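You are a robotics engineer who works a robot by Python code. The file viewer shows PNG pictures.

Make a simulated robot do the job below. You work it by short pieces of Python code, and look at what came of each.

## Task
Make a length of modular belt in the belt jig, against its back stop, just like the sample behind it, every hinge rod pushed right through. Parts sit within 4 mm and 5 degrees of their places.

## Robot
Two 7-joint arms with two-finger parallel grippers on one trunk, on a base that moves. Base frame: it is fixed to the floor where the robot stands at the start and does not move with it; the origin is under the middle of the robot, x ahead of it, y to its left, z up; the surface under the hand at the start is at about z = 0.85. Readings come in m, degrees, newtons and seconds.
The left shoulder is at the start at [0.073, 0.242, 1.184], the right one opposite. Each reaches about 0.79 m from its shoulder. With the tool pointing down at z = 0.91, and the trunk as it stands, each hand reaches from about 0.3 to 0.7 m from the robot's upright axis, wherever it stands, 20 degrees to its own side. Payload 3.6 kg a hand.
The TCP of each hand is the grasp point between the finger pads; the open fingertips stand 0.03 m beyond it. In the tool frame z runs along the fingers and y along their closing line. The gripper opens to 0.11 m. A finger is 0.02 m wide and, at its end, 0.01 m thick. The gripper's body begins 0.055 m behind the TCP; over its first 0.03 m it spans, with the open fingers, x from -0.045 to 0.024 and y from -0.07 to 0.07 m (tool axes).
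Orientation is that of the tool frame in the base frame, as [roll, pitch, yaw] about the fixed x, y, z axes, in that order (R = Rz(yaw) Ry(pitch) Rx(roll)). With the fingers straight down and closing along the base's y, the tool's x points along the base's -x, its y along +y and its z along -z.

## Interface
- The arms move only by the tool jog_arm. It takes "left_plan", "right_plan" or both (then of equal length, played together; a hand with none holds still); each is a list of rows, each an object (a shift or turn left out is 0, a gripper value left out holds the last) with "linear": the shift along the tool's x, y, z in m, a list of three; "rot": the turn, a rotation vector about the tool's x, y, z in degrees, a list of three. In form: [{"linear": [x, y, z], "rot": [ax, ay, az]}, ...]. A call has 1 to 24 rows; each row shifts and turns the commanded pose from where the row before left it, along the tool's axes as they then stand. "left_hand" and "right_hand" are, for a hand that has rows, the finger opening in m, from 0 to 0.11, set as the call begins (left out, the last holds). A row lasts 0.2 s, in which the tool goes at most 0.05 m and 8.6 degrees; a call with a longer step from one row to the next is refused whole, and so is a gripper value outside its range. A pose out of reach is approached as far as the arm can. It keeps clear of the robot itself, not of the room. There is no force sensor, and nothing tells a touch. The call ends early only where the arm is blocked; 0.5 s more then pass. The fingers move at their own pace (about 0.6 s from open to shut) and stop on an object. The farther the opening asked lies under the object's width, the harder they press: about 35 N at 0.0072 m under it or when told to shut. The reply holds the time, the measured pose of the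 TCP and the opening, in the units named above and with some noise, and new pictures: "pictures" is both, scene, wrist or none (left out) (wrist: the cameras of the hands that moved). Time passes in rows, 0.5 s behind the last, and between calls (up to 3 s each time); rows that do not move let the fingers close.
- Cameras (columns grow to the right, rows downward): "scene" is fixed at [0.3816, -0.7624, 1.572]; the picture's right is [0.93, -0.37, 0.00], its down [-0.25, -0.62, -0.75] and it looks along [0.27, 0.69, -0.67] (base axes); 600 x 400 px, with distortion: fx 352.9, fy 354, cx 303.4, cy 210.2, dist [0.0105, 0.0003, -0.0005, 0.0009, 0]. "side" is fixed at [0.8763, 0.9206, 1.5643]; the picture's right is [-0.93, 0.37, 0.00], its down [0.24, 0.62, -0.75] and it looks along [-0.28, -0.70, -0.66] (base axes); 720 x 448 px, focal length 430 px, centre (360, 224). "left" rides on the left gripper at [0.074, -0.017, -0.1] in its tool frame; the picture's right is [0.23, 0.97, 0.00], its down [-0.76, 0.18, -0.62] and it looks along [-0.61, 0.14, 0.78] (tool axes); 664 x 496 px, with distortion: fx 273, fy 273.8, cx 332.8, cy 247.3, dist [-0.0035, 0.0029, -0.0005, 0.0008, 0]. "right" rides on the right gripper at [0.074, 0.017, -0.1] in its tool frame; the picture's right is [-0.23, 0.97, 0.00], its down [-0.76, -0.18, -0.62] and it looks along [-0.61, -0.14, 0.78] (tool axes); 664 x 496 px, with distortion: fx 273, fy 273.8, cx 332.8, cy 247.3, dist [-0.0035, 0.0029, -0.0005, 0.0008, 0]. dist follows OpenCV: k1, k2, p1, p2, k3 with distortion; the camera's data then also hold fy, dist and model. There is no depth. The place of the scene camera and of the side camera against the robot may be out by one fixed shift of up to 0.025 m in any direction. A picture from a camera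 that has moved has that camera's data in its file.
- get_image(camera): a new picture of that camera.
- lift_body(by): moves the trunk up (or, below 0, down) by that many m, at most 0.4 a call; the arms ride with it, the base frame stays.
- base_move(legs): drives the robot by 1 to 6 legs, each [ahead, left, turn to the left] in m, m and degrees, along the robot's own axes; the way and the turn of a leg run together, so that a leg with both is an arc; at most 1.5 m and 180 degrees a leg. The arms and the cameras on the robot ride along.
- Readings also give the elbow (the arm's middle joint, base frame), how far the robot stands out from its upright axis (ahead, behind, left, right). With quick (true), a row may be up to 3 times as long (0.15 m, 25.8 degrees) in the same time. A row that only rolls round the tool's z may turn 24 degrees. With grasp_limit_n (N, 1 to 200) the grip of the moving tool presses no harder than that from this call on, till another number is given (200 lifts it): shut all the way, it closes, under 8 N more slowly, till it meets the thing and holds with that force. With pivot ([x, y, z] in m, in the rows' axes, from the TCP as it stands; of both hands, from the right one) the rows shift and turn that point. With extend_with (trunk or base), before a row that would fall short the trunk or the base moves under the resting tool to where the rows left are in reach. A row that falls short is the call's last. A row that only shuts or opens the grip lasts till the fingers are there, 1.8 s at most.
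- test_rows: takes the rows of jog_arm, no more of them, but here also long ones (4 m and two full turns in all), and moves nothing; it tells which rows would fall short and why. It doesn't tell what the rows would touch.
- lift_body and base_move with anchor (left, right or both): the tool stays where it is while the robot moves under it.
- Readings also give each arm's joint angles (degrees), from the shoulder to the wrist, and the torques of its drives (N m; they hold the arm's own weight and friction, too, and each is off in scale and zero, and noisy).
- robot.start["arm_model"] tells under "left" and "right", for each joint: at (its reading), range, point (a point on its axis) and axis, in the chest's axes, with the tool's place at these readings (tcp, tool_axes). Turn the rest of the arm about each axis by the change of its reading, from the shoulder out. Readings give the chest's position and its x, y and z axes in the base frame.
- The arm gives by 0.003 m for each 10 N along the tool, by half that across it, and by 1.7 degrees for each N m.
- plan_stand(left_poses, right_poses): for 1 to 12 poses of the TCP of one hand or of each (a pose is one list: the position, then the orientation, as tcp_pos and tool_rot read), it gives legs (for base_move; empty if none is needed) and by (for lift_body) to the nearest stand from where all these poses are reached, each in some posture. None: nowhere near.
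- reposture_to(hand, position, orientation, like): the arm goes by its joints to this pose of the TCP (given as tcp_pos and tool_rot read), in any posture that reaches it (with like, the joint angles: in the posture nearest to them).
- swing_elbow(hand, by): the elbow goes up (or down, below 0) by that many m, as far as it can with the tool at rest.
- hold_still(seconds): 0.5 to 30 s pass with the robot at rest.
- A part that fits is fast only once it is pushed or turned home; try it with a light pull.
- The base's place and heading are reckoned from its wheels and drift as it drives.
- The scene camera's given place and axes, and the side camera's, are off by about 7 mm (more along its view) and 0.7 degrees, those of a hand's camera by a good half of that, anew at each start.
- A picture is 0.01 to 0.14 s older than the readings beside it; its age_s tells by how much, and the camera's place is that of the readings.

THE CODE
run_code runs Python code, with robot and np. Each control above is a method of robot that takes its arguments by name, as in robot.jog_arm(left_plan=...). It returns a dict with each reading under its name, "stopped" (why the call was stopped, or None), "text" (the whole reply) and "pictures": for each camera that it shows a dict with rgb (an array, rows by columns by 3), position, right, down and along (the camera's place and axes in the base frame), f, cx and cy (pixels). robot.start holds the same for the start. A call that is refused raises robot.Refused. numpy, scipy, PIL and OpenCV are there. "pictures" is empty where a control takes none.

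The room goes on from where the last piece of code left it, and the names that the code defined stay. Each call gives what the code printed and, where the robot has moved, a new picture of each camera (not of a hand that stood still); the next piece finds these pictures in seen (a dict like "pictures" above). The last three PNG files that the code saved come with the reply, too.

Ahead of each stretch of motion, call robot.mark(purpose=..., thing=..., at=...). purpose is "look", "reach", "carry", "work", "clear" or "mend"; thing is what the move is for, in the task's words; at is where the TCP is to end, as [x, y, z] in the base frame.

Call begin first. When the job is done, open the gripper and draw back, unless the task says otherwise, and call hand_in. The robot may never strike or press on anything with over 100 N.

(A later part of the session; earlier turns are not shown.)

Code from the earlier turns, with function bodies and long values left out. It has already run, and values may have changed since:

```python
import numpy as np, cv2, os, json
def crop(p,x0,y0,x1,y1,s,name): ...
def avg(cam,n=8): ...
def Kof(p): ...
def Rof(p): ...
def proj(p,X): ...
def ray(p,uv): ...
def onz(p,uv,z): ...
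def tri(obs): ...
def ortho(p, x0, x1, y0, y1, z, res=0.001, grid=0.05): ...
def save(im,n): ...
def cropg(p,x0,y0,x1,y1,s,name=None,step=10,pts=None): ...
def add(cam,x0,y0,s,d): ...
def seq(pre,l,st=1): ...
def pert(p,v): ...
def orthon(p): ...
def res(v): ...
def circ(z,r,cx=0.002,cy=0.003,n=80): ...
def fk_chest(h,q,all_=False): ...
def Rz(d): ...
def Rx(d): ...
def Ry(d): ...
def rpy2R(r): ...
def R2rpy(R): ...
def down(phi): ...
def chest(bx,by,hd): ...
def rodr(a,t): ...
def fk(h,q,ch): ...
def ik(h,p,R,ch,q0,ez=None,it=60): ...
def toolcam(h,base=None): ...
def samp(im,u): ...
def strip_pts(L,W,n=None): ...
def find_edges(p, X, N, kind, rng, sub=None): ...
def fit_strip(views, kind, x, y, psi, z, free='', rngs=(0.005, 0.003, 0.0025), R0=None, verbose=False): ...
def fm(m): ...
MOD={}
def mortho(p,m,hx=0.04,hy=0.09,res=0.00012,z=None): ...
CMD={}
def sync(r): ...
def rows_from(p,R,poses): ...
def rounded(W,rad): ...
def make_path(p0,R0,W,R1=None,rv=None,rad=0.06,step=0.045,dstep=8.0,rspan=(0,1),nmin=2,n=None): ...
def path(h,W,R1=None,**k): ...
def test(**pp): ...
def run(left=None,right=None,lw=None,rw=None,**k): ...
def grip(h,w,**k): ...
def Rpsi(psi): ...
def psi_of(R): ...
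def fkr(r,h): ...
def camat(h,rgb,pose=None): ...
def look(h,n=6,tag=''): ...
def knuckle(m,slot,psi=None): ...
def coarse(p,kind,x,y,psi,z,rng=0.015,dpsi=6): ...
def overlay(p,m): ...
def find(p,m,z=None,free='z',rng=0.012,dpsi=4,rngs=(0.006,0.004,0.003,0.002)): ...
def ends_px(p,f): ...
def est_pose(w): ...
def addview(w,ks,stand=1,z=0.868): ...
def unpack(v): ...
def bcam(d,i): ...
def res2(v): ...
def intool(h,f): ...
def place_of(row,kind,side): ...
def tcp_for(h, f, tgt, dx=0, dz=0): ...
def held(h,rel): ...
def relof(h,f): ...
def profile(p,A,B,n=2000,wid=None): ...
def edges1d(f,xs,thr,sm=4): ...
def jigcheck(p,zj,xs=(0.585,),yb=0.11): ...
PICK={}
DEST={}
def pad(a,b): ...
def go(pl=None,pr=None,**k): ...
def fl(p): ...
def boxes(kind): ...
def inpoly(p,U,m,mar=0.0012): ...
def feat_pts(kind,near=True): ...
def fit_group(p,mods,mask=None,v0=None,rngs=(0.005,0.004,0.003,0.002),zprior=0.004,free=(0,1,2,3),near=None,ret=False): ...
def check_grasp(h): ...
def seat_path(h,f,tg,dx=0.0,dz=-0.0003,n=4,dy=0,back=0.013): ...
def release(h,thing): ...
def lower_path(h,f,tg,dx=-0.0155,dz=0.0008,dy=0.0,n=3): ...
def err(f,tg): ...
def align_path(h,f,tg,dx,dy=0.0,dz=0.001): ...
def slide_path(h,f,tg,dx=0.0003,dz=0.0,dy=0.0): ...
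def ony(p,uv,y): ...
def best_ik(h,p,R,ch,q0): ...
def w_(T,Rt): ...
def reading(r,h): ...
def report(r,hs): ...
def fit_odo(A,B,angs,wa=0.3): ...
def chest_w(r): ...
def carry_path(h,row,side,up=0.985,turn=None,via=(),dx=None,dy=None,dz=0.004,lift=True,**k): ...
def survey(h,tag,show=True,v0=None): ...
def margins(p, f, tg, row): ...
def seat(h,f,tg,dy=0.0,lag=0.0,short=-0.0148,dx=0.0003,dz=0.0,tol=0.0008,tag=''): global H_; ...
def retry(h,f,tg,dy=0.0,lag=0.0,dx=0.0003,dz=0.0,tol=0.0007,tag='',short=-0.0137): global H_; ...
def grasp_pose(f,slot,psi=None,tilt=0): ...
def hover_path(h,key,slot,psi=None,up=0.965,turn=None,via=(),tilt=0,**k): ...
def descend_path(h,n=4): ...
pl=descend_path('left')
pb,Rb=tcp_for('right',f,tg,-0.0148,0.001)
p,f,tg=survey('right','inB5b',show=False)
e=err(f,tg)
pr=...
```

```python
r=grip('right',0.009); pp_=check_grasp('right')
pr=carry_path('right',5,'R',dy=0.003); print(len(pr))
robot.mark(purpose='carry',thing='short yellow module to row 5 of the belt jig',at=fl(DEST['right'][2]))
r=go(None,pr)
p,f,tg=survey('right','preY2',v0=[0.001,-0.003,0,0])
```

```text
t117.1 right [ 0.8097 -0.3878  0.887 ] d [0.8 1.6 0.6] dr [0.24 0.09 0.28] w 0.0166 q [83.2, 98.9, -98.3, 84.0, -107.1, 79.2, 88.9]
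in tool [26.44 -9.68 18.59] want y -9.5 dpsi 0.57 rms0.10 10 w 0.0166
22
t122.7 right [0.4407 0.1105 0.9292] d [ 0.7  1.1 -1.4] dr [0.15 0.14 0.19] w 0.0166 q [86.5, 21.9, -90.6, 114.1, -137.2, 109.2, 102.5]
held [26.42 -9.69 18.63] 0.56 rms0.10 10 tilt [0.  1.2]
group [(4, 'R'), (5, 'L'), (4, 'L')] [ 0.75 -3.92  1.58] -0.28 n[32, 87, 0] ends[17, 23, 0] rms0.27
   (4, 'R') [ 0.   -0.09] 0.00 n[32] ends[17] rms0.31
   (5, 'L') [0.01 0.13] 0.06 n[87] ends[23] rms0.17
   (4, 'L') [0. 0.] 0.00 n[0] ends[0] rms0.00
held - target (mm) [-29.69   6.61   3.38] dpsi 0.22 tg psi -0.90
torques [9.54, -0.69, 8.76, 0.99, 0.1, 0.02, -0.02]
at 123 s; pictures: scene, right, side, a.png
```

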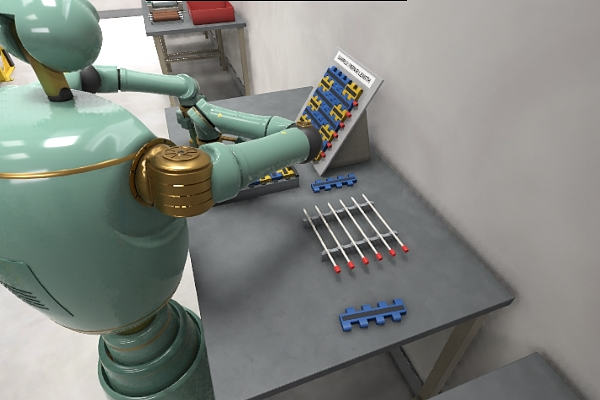

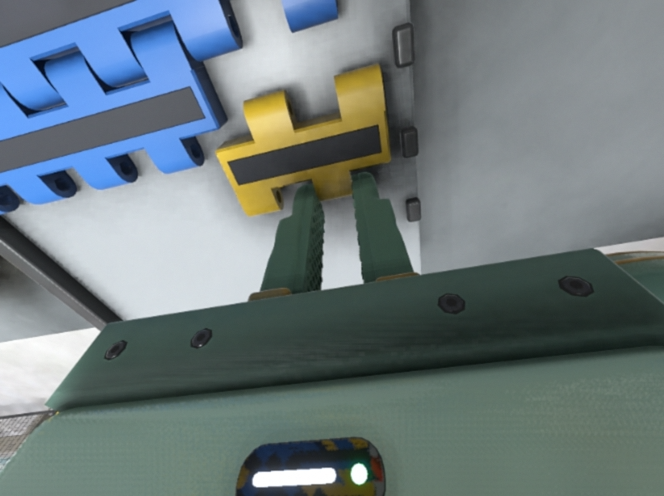

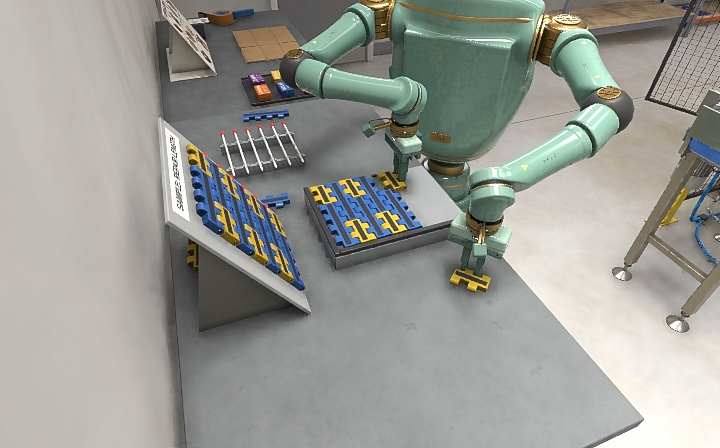

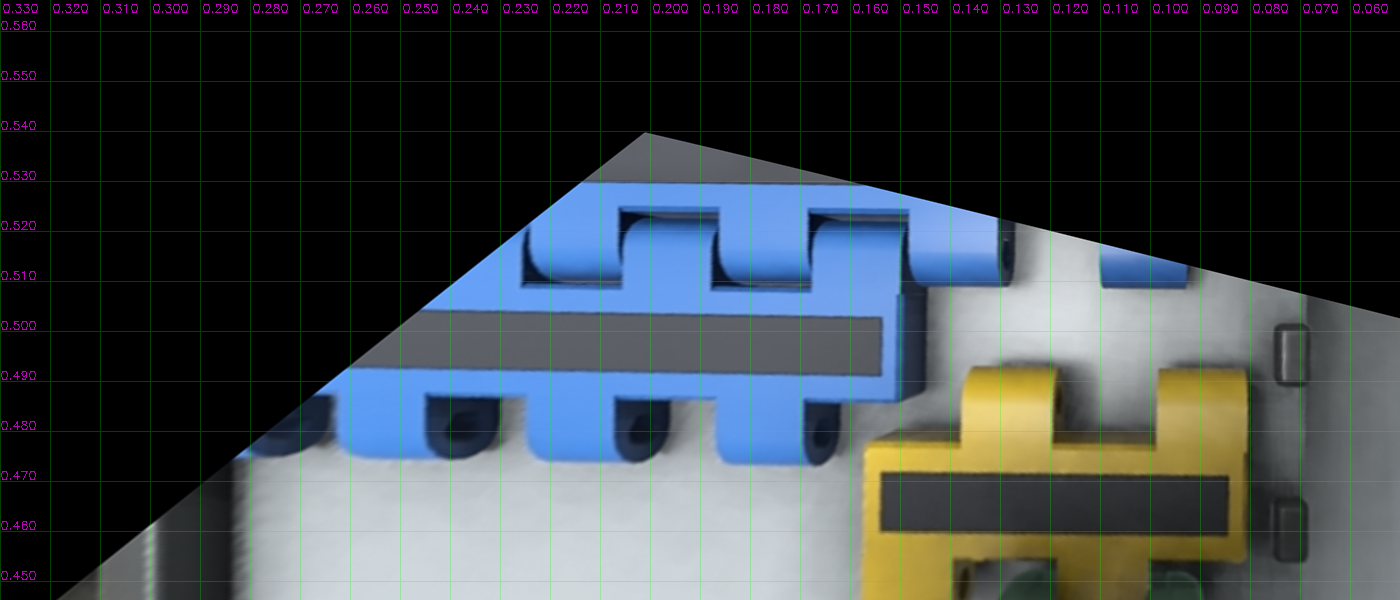

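```python
import inspect
H_='right'
p,f,tg=survey('right','re5R',v0=[0.001,-0.003,0,0])
save(p['rgb'],'b.png')
s=look('side'); save(cv2.resize(s['rgb'],None,fx=2,fy=2,interpolation=cv2.INTER_CUBIC),'c.png')
```

```text
held [26.42 -9.69 18.63] 0.56 rms0.10 10 tilt [0.  1.2]
group [(4, 'R'), (5, 'L'), (4, 'L')] [ 0.75 -3.92  1.58] -0.28 n[32, 87, 0] ends[17, 23, 0] rms0.26
   (4, 'R') [ 0.   -0.09] 0.00 n[32] ends[17] rms0.31
   (5, 'L') [0.01 0.14] 0.05 n[87] ends[23] rms0.15
   (4, 'L') [0. 0.] 0.00 n[0] ends[0] rms0.00
held - target (mm) [-29.69   6.61   3.38] dpsi 0.22 tg psi -0.90
torques [9.54, -0.69, 8.76, 0.99, 0.1, 0.02, -0.02]
at 123 s; pictures: a.png, b.png, c.png
```

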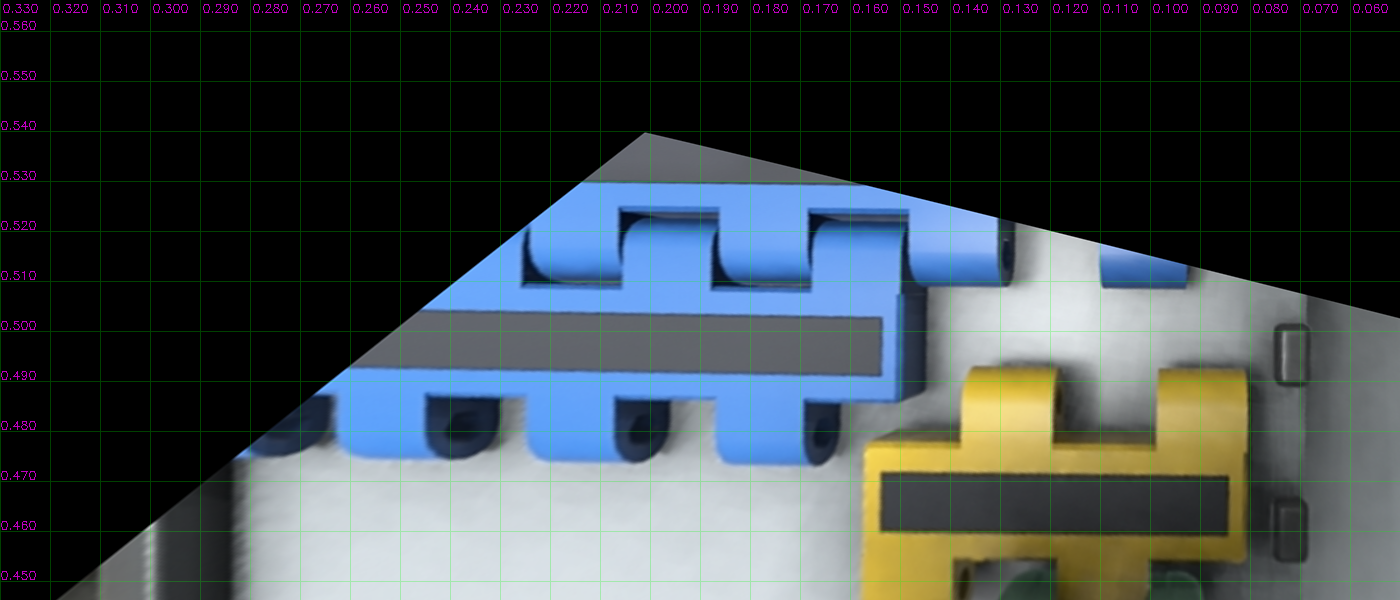

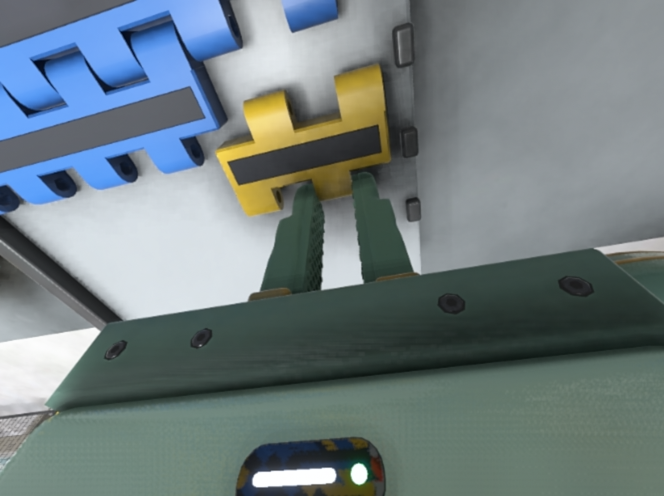

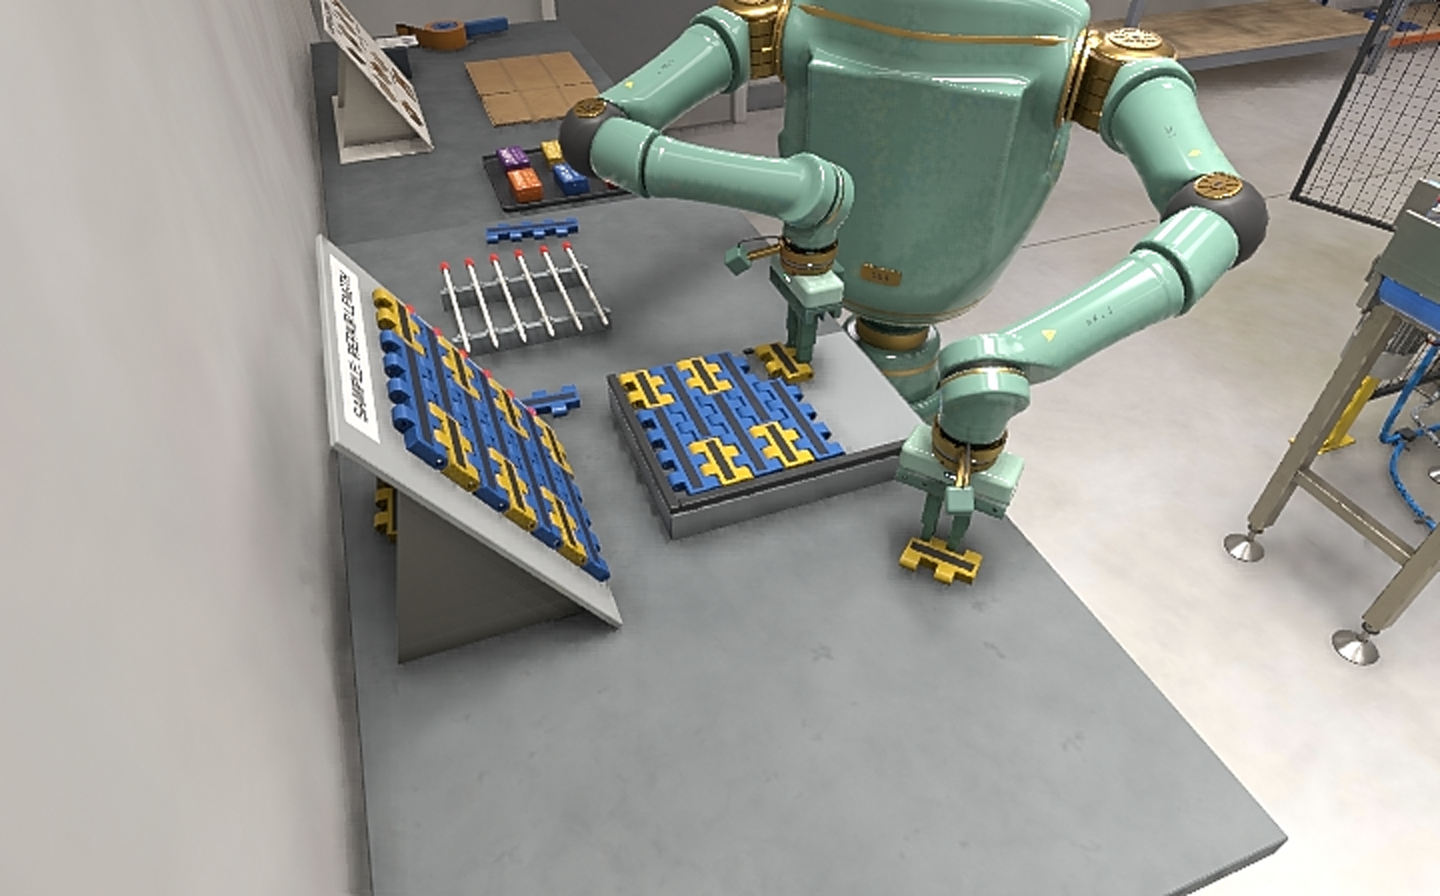

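```python
robot.mark(purpose='carry',thing='yellow module of row 5',at=fl(tcp_for('right',f,tg,0,0)[0]))
r=run(right=align_path('right',f,tg,-0.025,dy=0.0000,dz=0.0012))
p,f,tg=survey('right','low5R',v0=[0.001,-0.003,0,0]); margins(p,f,tg,5)
```

```text
t123.7 right [0.4454 0.1038 0.9292] d [0.8 1.  0.6] dr [ 0.01 -0.05 -0.06] w 0.0166 q [86.6, 23.2, -90.7, 115.3, -137.3, 109.3, 102.7]
held [26.44 -9.71 18.61] 0.58 rms0.10 10 tilt [-0.2  1.1]
group [(4, 'R'), (5, 'L'), (4, 'L')] [ 0.72 -3.48  0.17] -0.10 n[49, 86, 0] ends[21, 23, 0] rms0.30
   (4, 'R') [ 0.04 -0.03] 0.25 n[49] ends[21] rms0.19
   (5, 'L') [0.02 0.17] 0.04 n[86] ends[23] rms0.13
   (4, 'L') [0. 0.] 0.00 n[0] ends[0] rms0.00
held - target (mm) [-25.06  -0.21   2.64] dpsi -0.18 tg psi -0.69
torques [9.27, -0.94, 7.74, 0.98, 0.5, 0.29, -0.06]
play left/right [(np.float64(1.4), np.float64(1.6)), (np.float64(1.5), None)] widths [np.float64(17.5), np.float64(17.6), np.float64(17.8), np.float64(17.1)]
at 124 s; pictures: scene, right, side, a.png
```

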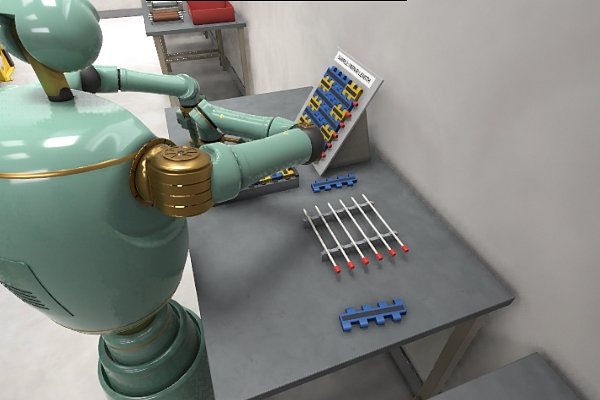

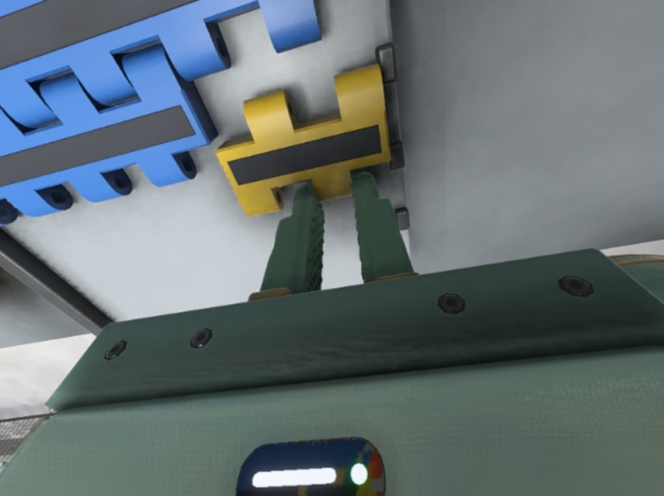

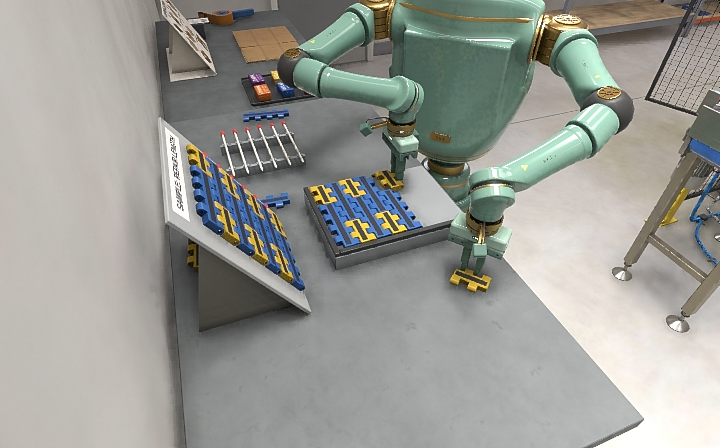

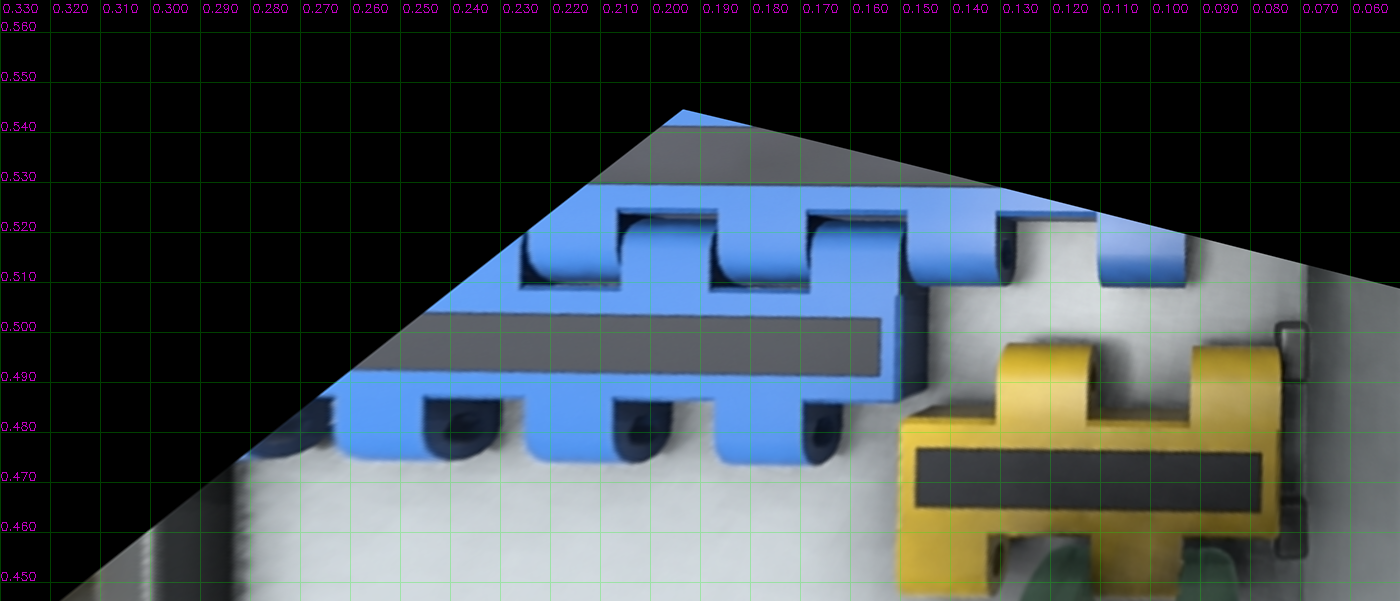

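```python
r=run(right=slide_path('right',f,tg,dx=0.0003,dy=0.0005,dz=0.0007))
p,f,tg=survey('right','in5R',v0=[0.001,-0.003,0,0])
```

```text
t124.8 right [0.4694 0.1044 0.9265] d [-0.6  1.3 -0. ] dr [-0.17 -0.08 -0.14] w 0.0166 q [86.9, 25.8, -90.8, 113.3, -136.2, 108.1, 98.7]
held [26.46 -9.36 18.88] -0.40 rms0.15 10 tilt [-0.2  2. ]
group [(4, 'R'), (5, 'L'), (4, 'L')] [ 1.73 -3.51  0.61] 0.26 n[121, 108, 9] ends[30, 26, 7] rms0.35
   (4, 'R') [-0.02 -0.07] 0.08 n[118] ends[27] rms0.23
   (5, 'L') [0.05 0.37] -0.08 n[107] ends[26] rms0.21
   (4, 'L') [ 0.   -0.44] 0.00 n[10] ends[7] rms0.20
held - target (mm) [-0.94  0.41 -0.02] dpsi -1.28 tg psi -0.40
torques [9.84, -0.71, 8.5, 0.72, -0.02, -0.04, -0.03]
at 125 s; pictures: scene, right, side, a.png
```

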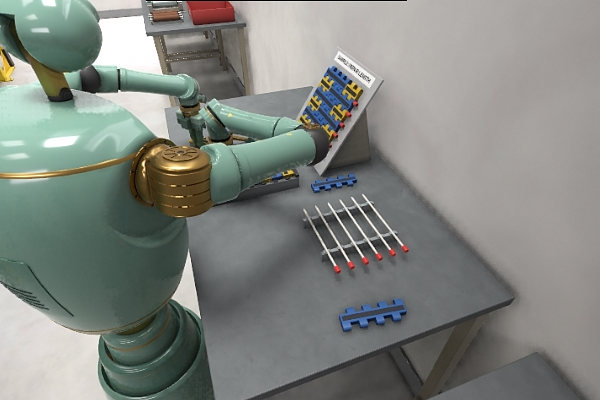

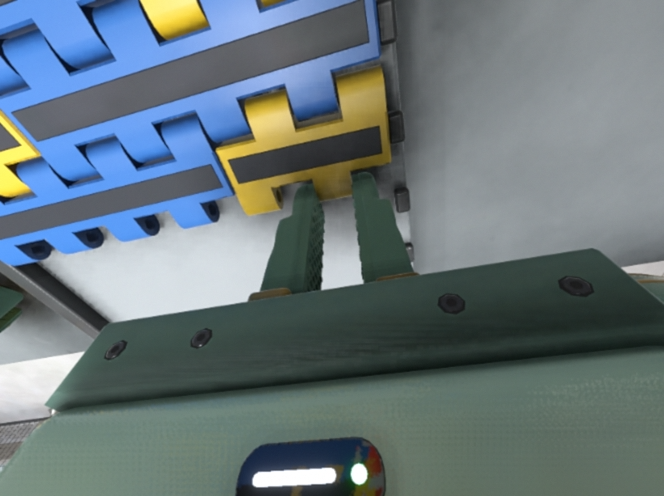

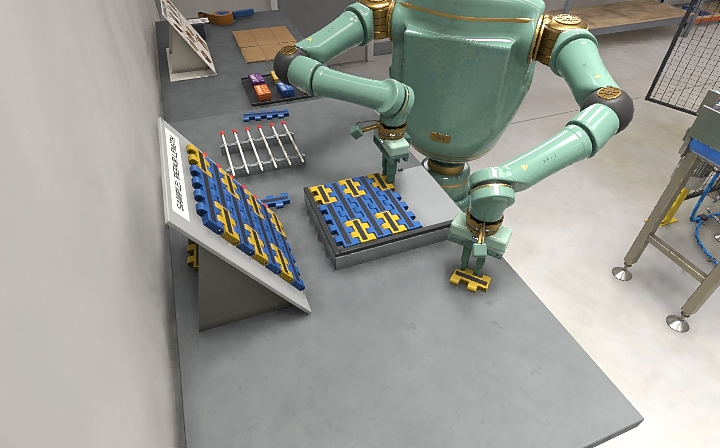

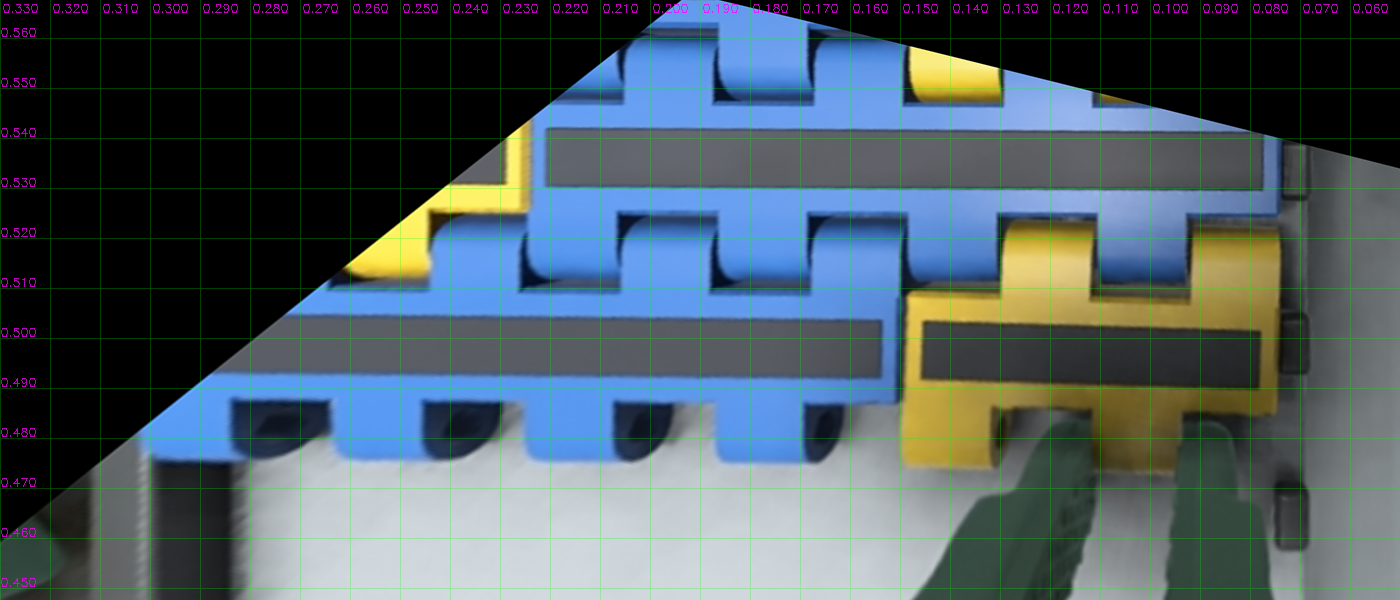

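```python
tg2=dict(tg,psi=tg['psi']+0.0)
pb,Rb=tcp_for('right',f,tg2,0.0007,0.0002)
r=run(right=[(pb+[0,0.0005,0],Rb)])
p,f,tg=survey('right','in5Rb',v0=[0.001,-0.003,0,0])
```

```text
t125.5 right [0.4709 0.1039 0.9264] d [-0.9  1.3 -0.4] dr [-0.02 -0.09  0.12] w 0.0166 q [87.1, 26.3, -91.0, 113.6, -136.0, 107.6, 97.3]
held [26.45 -9.37 18.86] -0.41 rms0.14 10 tilt [0.1 2. ]
group [(4, 'R'), (5, 'L'), (4, 'L')] [ 2.3  -3.25  0.48] -0.07 n[119, 105, 8] ends[25, 26, 6] rms0.37
   (4, 'R') [-0.02 -0.11] 0.09 n[119] ends[25] rms0.24
   (5, 'L') [0.06 0.33] -0.13 n[105] ends[26] rms0.13
   (4, 'L') [ 0.   -0.65] 0.00 n[8] ends[6] rms0.15
held - target (mm) [0.34 0.02 0.35] dpsi 0.34 tg psi -0.75
torques [9.67, -0.73, 8.47, 0.7, 0.07, 0.0, -0.07]
at 125 s; pictures: scene, side, a.png
```

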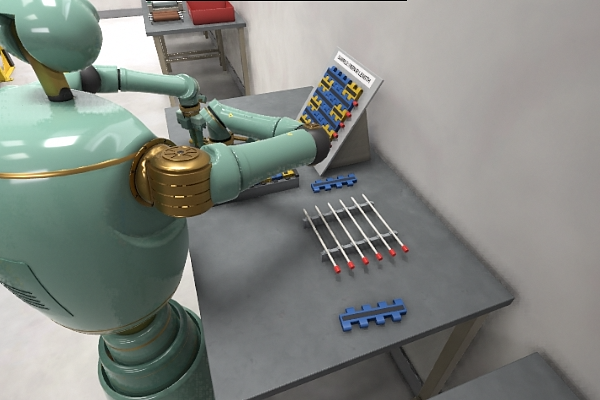

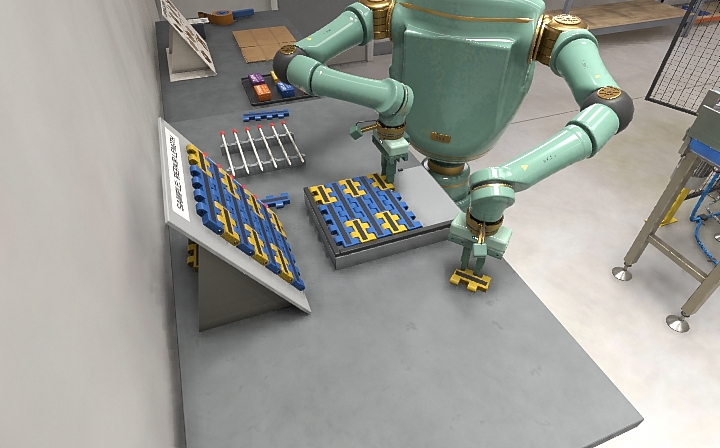

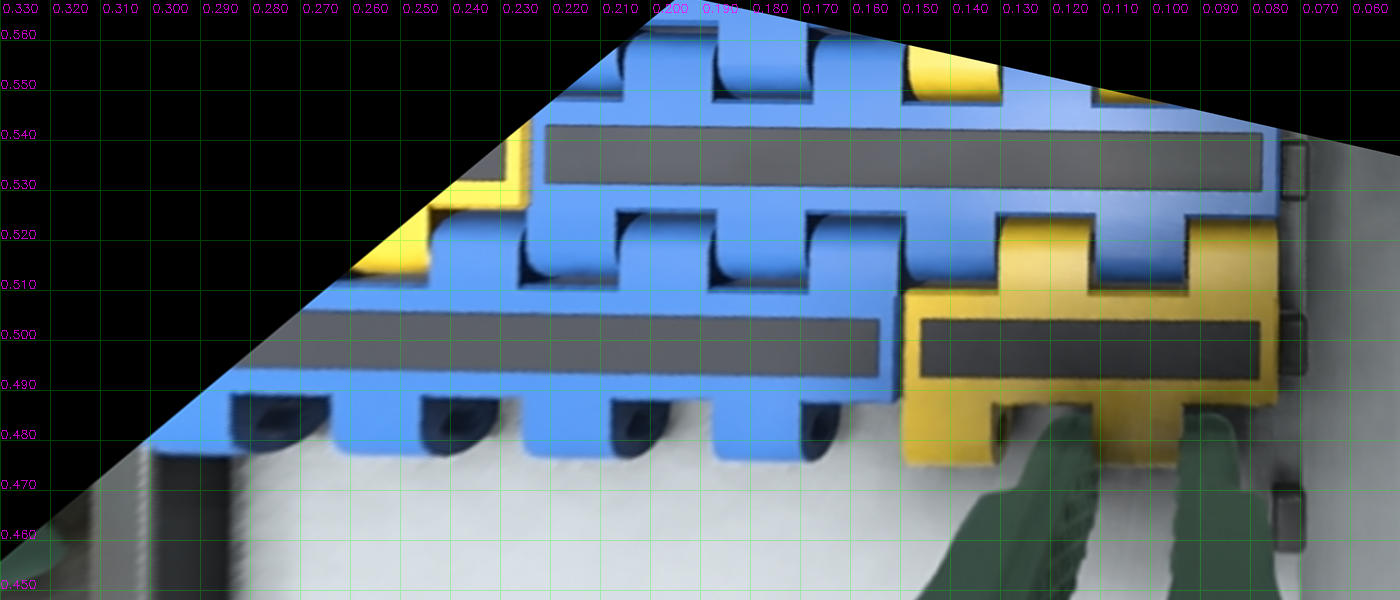

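```python
p,f,tg=release('right','yellow module of row 5')
sc=look('scene'); sd=look('side')
save(np.hstack([ortho(sc,0.68,1.02,-0.1,0.22,0.8688,0.0005),ortho(sd,0.68,1.02,-0.1,0.22,0.8688,0.0005)]),'a.png')
for x0 in (0.787,0.797):
    ff=fit_strip([sc],'B',x0,0.038,85.5,0.8688,'',rngs=(0.008,0.006,0.004,0.003)); print(fm(ff))
```

```text
t126.1 right [0.4721 0.1037 0.9264] d [ 0.3  1.1 -0.4] dr [-0.07 -0.1   0.07] w 0.0265 q [87.1, 26.3, -91.0, 113.5, -136.0, 107.6, 97.2]
held [26.26 -9.76 19.35] -0.49 rms0.10 10 tilt [-0.3  1. ]
group [(4, 'R'), (5, 'L'), (4, 'L')] [ 1.79 -3.11  0.66] 0.02 n[119, 106, 8] ends[25, 26, 6] rms0.40
   (4, 'R') [-0.01 -0.11] 0.11 n[119] ends[25] rms0.23
   (5, 'L') [0.08 0.35] -0.19 n[105] ends[26] rms0.13
   (4, 'L') [ 0.   -0.63] 0.00 n[8] ends[6] rms0.19
held - target (mm) [ 0.59  0.34 -0.32] dpsi 0.18 tg psi -0.66
torques [9.74, -0.46, 8.59, 0.89, 0.04, -0.01, -0.02]
B x-0.4881 y0.1384 z0.8688 psi85.60 L0.1439 W0.0118 tilt[0. 0.] rmsnan n0/0
B x0.7970 y0.0360 z0.8688 psi85.82 L0.1439 W0.0118 tilt[0. 0.] rms0.10 n88/5
at 126 s; pictures: scene, right, side, a.png
```

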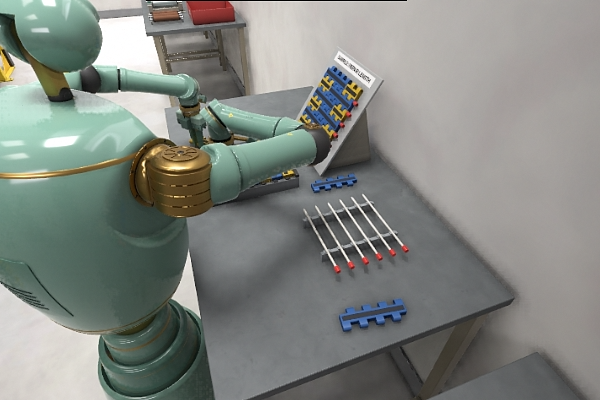

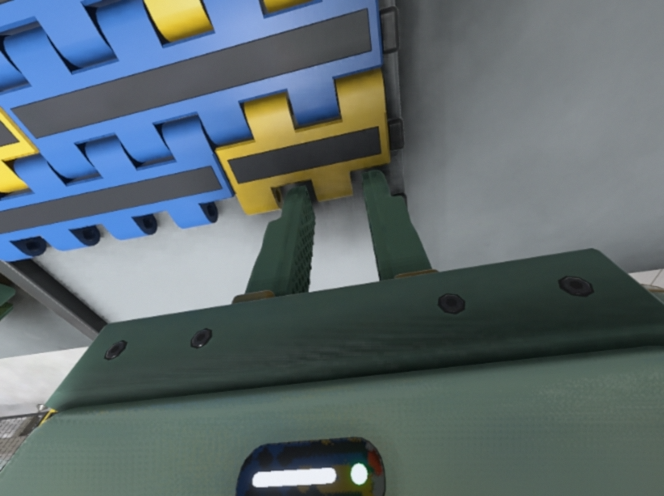

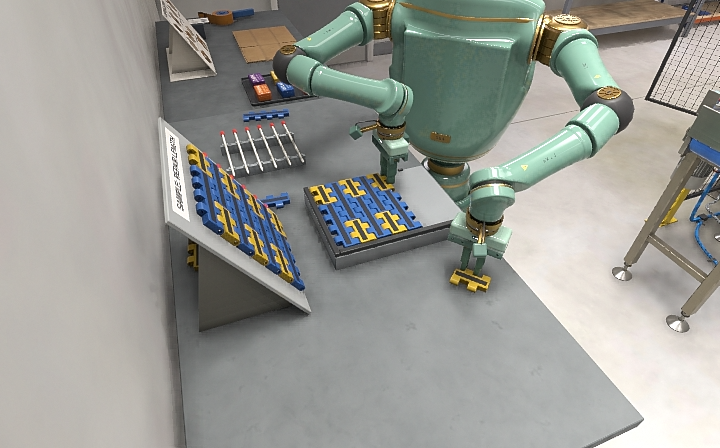

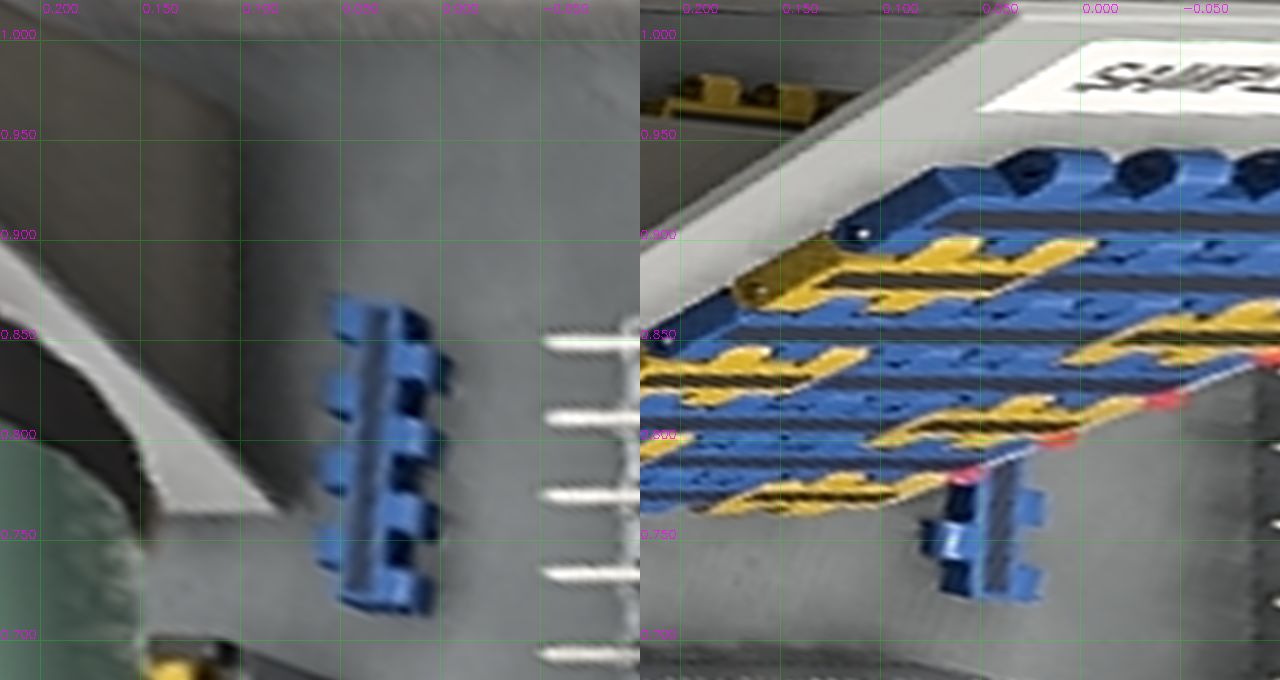

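```python
MOD['B4'].update(x=0.797,y=0.036,psi=85.8)
pr=hover_path('right','B4',2,psi=85.8)
pl=carry_path('left',6,'L',dy=-0.006,up=0.975)
print(len(pl),len(pr),pl[-1][0],pr[-1][0])
robot.mark(purpose='carry',thing='yellow module of row 6 (left hand); right hand reaches for a blue module',at=fl(pl[-1][0]))
r=go(pl,pr)
H_='left'
p,f,tg=survey('left','pre6L')
```

```text
9 14 [0.4156 0.2527 0.9299] [0.7668 0.0142 0.9274]
t129.4 left [0.4163 0.2519 0.9315] d [ 0.7 -0.8  1.5] dr [-0.    0.06 -0.  ] w 0.0169 q [99.0, 24.3, -102.6, 100.3, 116.1, -92.9, -121.7]
t129.4 right [0.7674 0.0117 0.9261] d [ 0.6 -2.5 -1.3] dr [ 0.13 -0.11 -0.04] w 0.0265 q [98.8, 50.1, -103.8, 82.4, -115.1, 91.3, -36.6]
held [24.66 -9.76 18.75] 0.81 rms0.11 10 tilt [0.3 1. ]
group [(5, 'L'), (5, 'R')] [ 1.34 -2.1  -0.65] -0.01 n[83, 7] ends[29, 6] rms0.37
   (5, 'L') [0.   0.01] -0.01 n[83] ends[29] rms0.27
   (5, 'R') [ 0.   -0.08] 0.00 n[7] ends[6] rms0.78
held - target (mm) [-20.27  -3.86   4.72] dpsi 0.16 tg psi -0.69
torques [15.84, -0.64, 7.27, -1.12, -0.02, -0.07, 0.01]
at 129 s; pictures: scene, right, left, side, a.png
```

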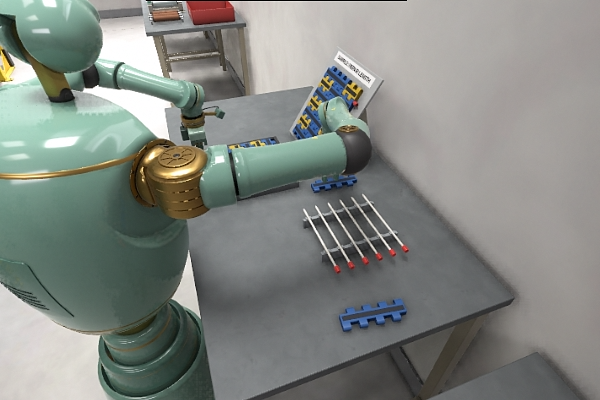

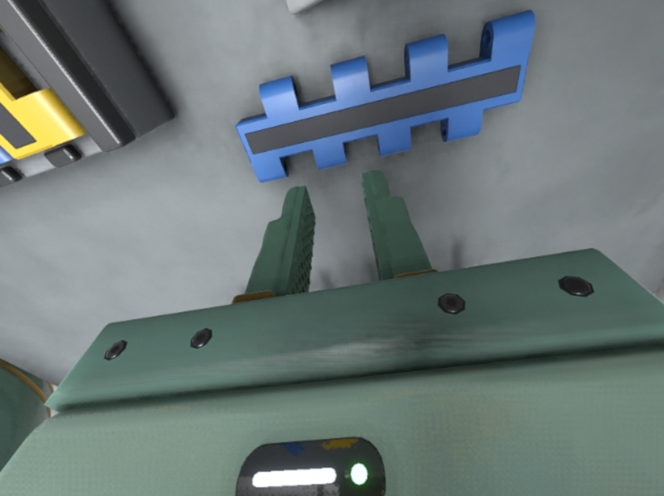

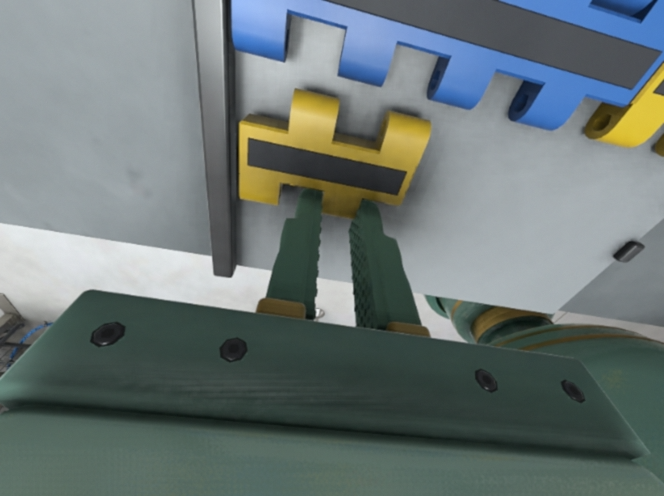

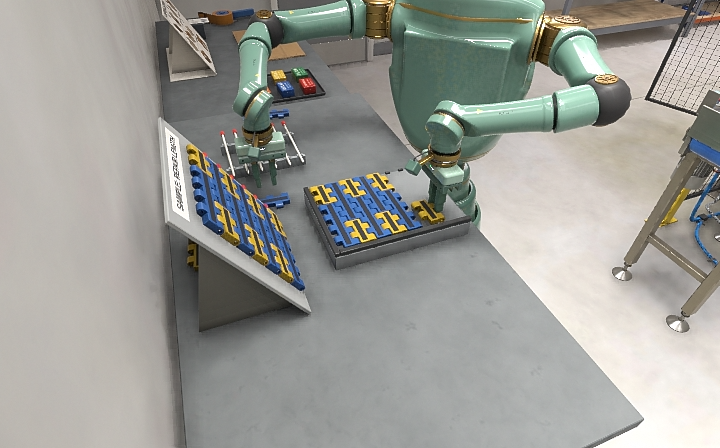

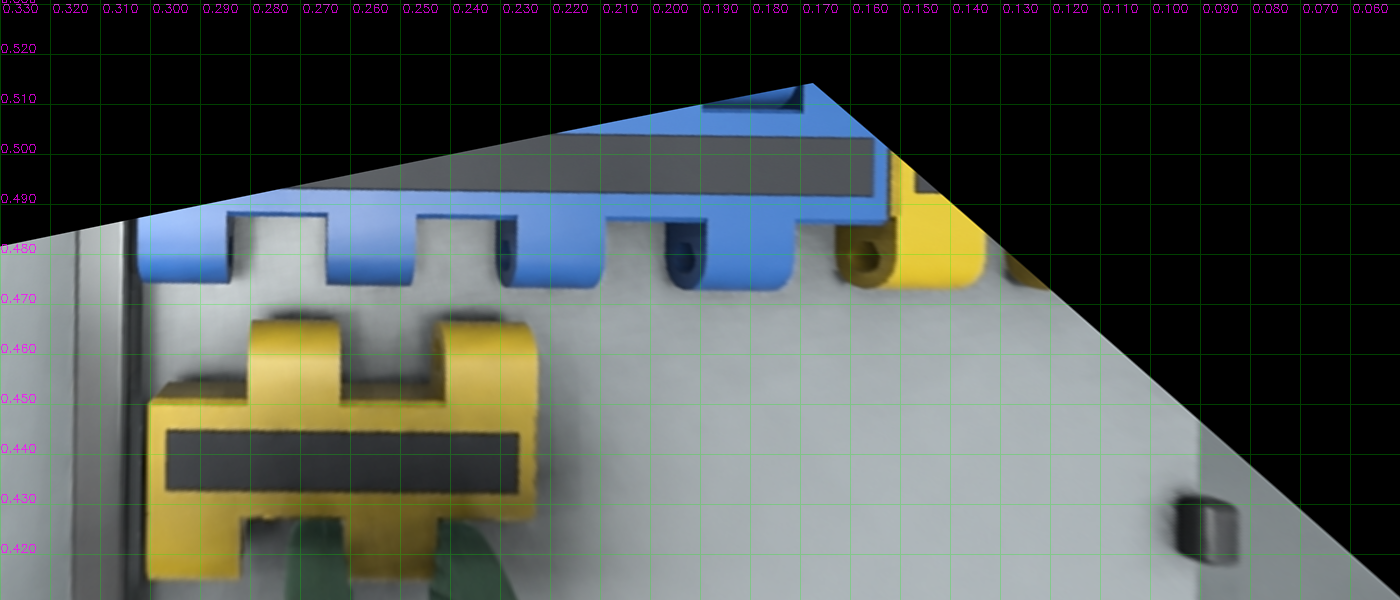

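```python
pr=descend_path('right')
pl=align_path('left',f,tg,-0.0148,dy=0.0003,dz=0.0012)
r=go(pl,pr)
p,f,tg=survey('left','low6L'); margins(p,f,tg,6)
pp=check_grasp('right')
```

```text
hover B4 B x0.7951 y0.0395 z0.8695 psi85.94 L0.1439 W0.0118 tilt[0. 0.] rms0.14 n104/10 vs map [-1.9  3.5  0.1]
t130.7 left [0.4216 0.257  0.9267] d [0.4 0.1 0.3] dr [-0.01  0.04  0.2 ] w 0.0169 q [98.2, 23.8, -102.4, 98.4, 115.8, -92.9, -122.9]
t130.7 right [0.7643 0.0166 0.8878] d [-0.7 -0.9 -0.6] dr [-0.02 -0.08 -0.09] w 0.0265 q [94.0, 48.1, -103.5, 79.7, -115.3, 86.8, -35.0]
held [24.67 -9.76 18.74] 0.81 rms0.11 10 tilt [0.3 1. ]
group [(5, 'L'), (5, 'R')] [ 1.79 -2.02 -0.14] -0.20 n[99, 4] ends[28, 4] rms0.26
   (5, 'L') [0.   0.01] -0.00 n[99] ends[28] rms0.26
   (5, 'R') [ 0.   -0.08] 0.00 n[4] ends[4] rms0.02
held - target (mm) [-15.38   0.05   0.7 ] dpsi 0.17 tg psi -0.87
torques [15.71, 0.16, 7.25, -0.59, -0.11, -0.03, 0.04]
play left/right [(np.float64(1.0), np.float64(1.4)), (np.float64(1.2), np.float64(1.3))] widths [np.float64(17.9), np.float64(17.7), np.float64(17.7), np.float64(17.8), np.float64(17.7)]
in tool [22.41 29.35 20.28] want y 28.5 dpsi 0.05 rms0.15 10 w 0.0265
at 131 s; pictures: scene, right, left, side, a.png
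```

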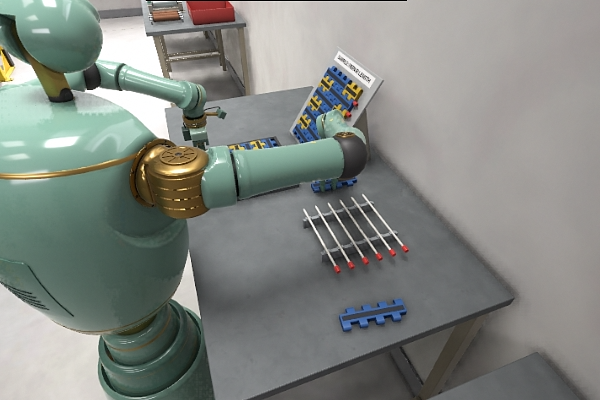

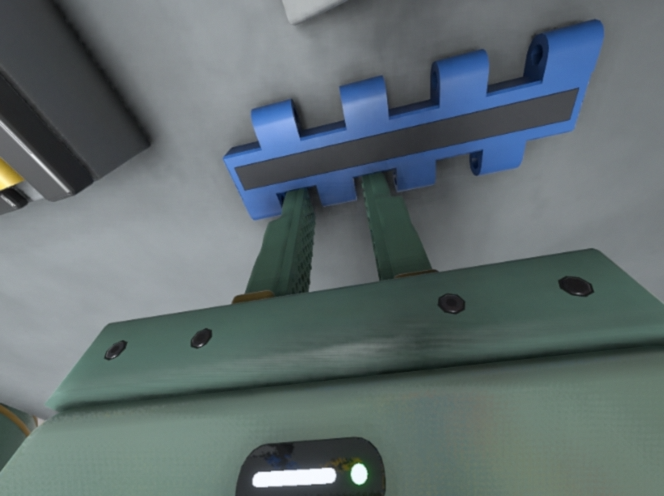

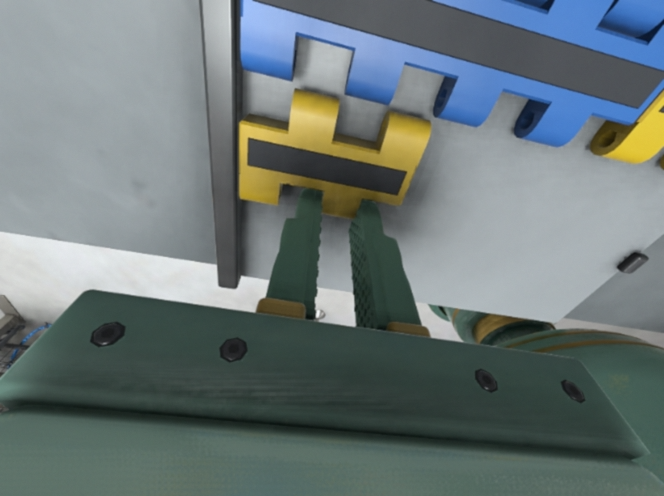

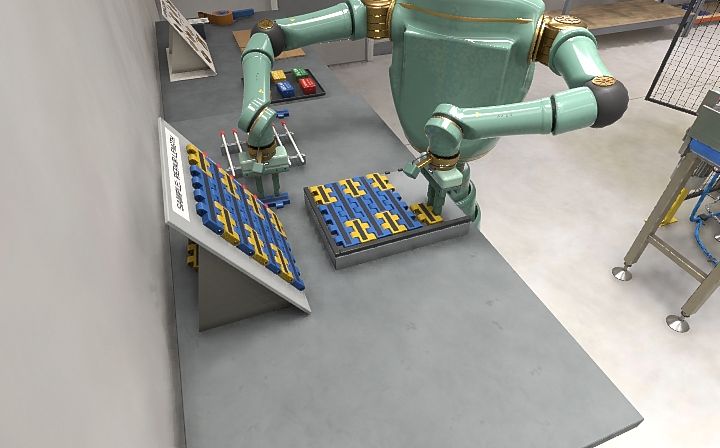

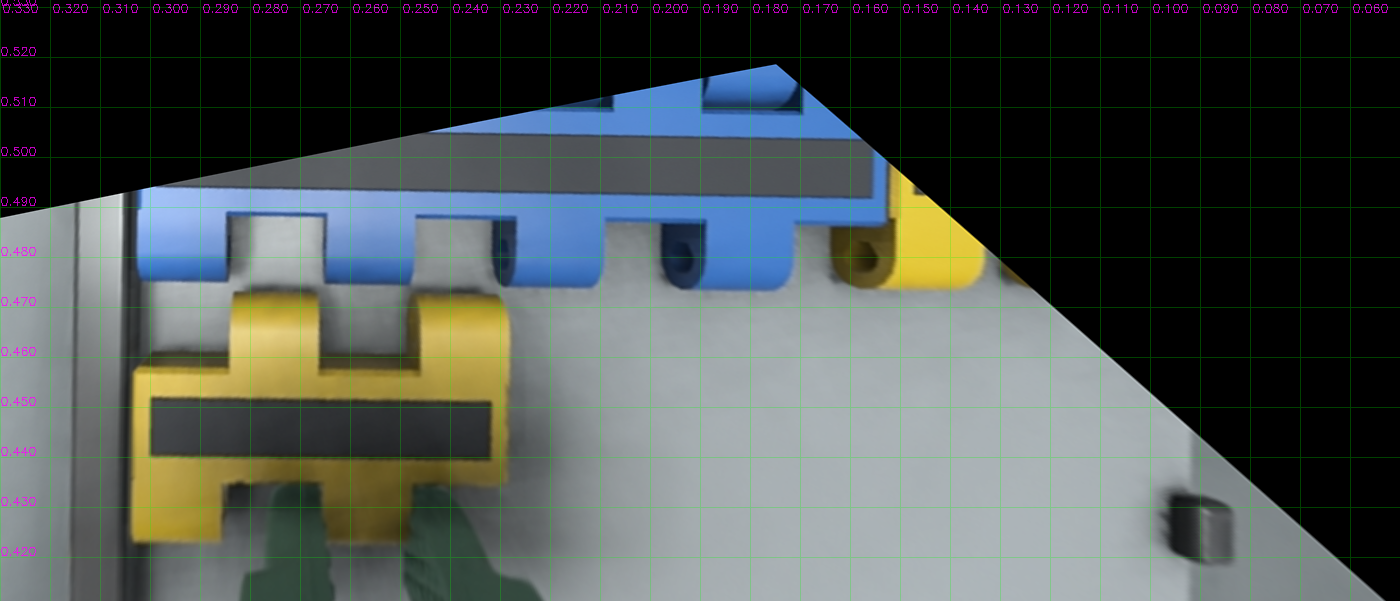

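```python
pl=slide_path('left',f,tg,dx=0.0005,dy=0.0002)
r=run(left=pl,right=[tuple(CMD['right'])],rw=0.009)
p,f,tg=survey('left','in6L')
pp=check_grasp('right')
```

```text
t131.6 left [0.4358 0.2577 0.9268] d [-1.2  0.8  1.1] dr [-0.08  0.1  -0.08] w 0.0169 q [97.7, 21.4, -101.8, 94.4, 116.4, -93.4, -124.8]
t131.6 right [0.7646 0.0168 0.8878] d [-0.4 -0.8 -0.6] dr [-0.09  0.03 -0.07] w 0.0167 q [94.0, 48.0, -103.5, 79.5, -115.2, 86.9, -35.2]
held [24.68 -9.75 18.71] 0.79 rms0.11 10 tilt [0.3 0.8]
group [(5, 'L'), (5, 'R')] [ 3.07 -2.37 -0.  ] 0.10 n[122, 16] ends[28, 11] rms0.50
   (5, 'L') [-0.01 -0.01] -0.02 n[122] ends[28] rms0.30
   (5, 'R') [0. 0.] 0.00 n[16] ends[11] rms1.09
held - target (mm) [-0.57  0.72 -0.1 ] dpsi -0.29 tg psi -0.59
torques [15.67, -0.09, 6.88, -0.44, -0.03, 0.07, 0.08]
in tool [22.56 28.47 19.96] want y 28.5 dpsi -0.12 rms0.16 10 w 0.0167
at 132 s; pictures: scene, right, left, side, a.png
```

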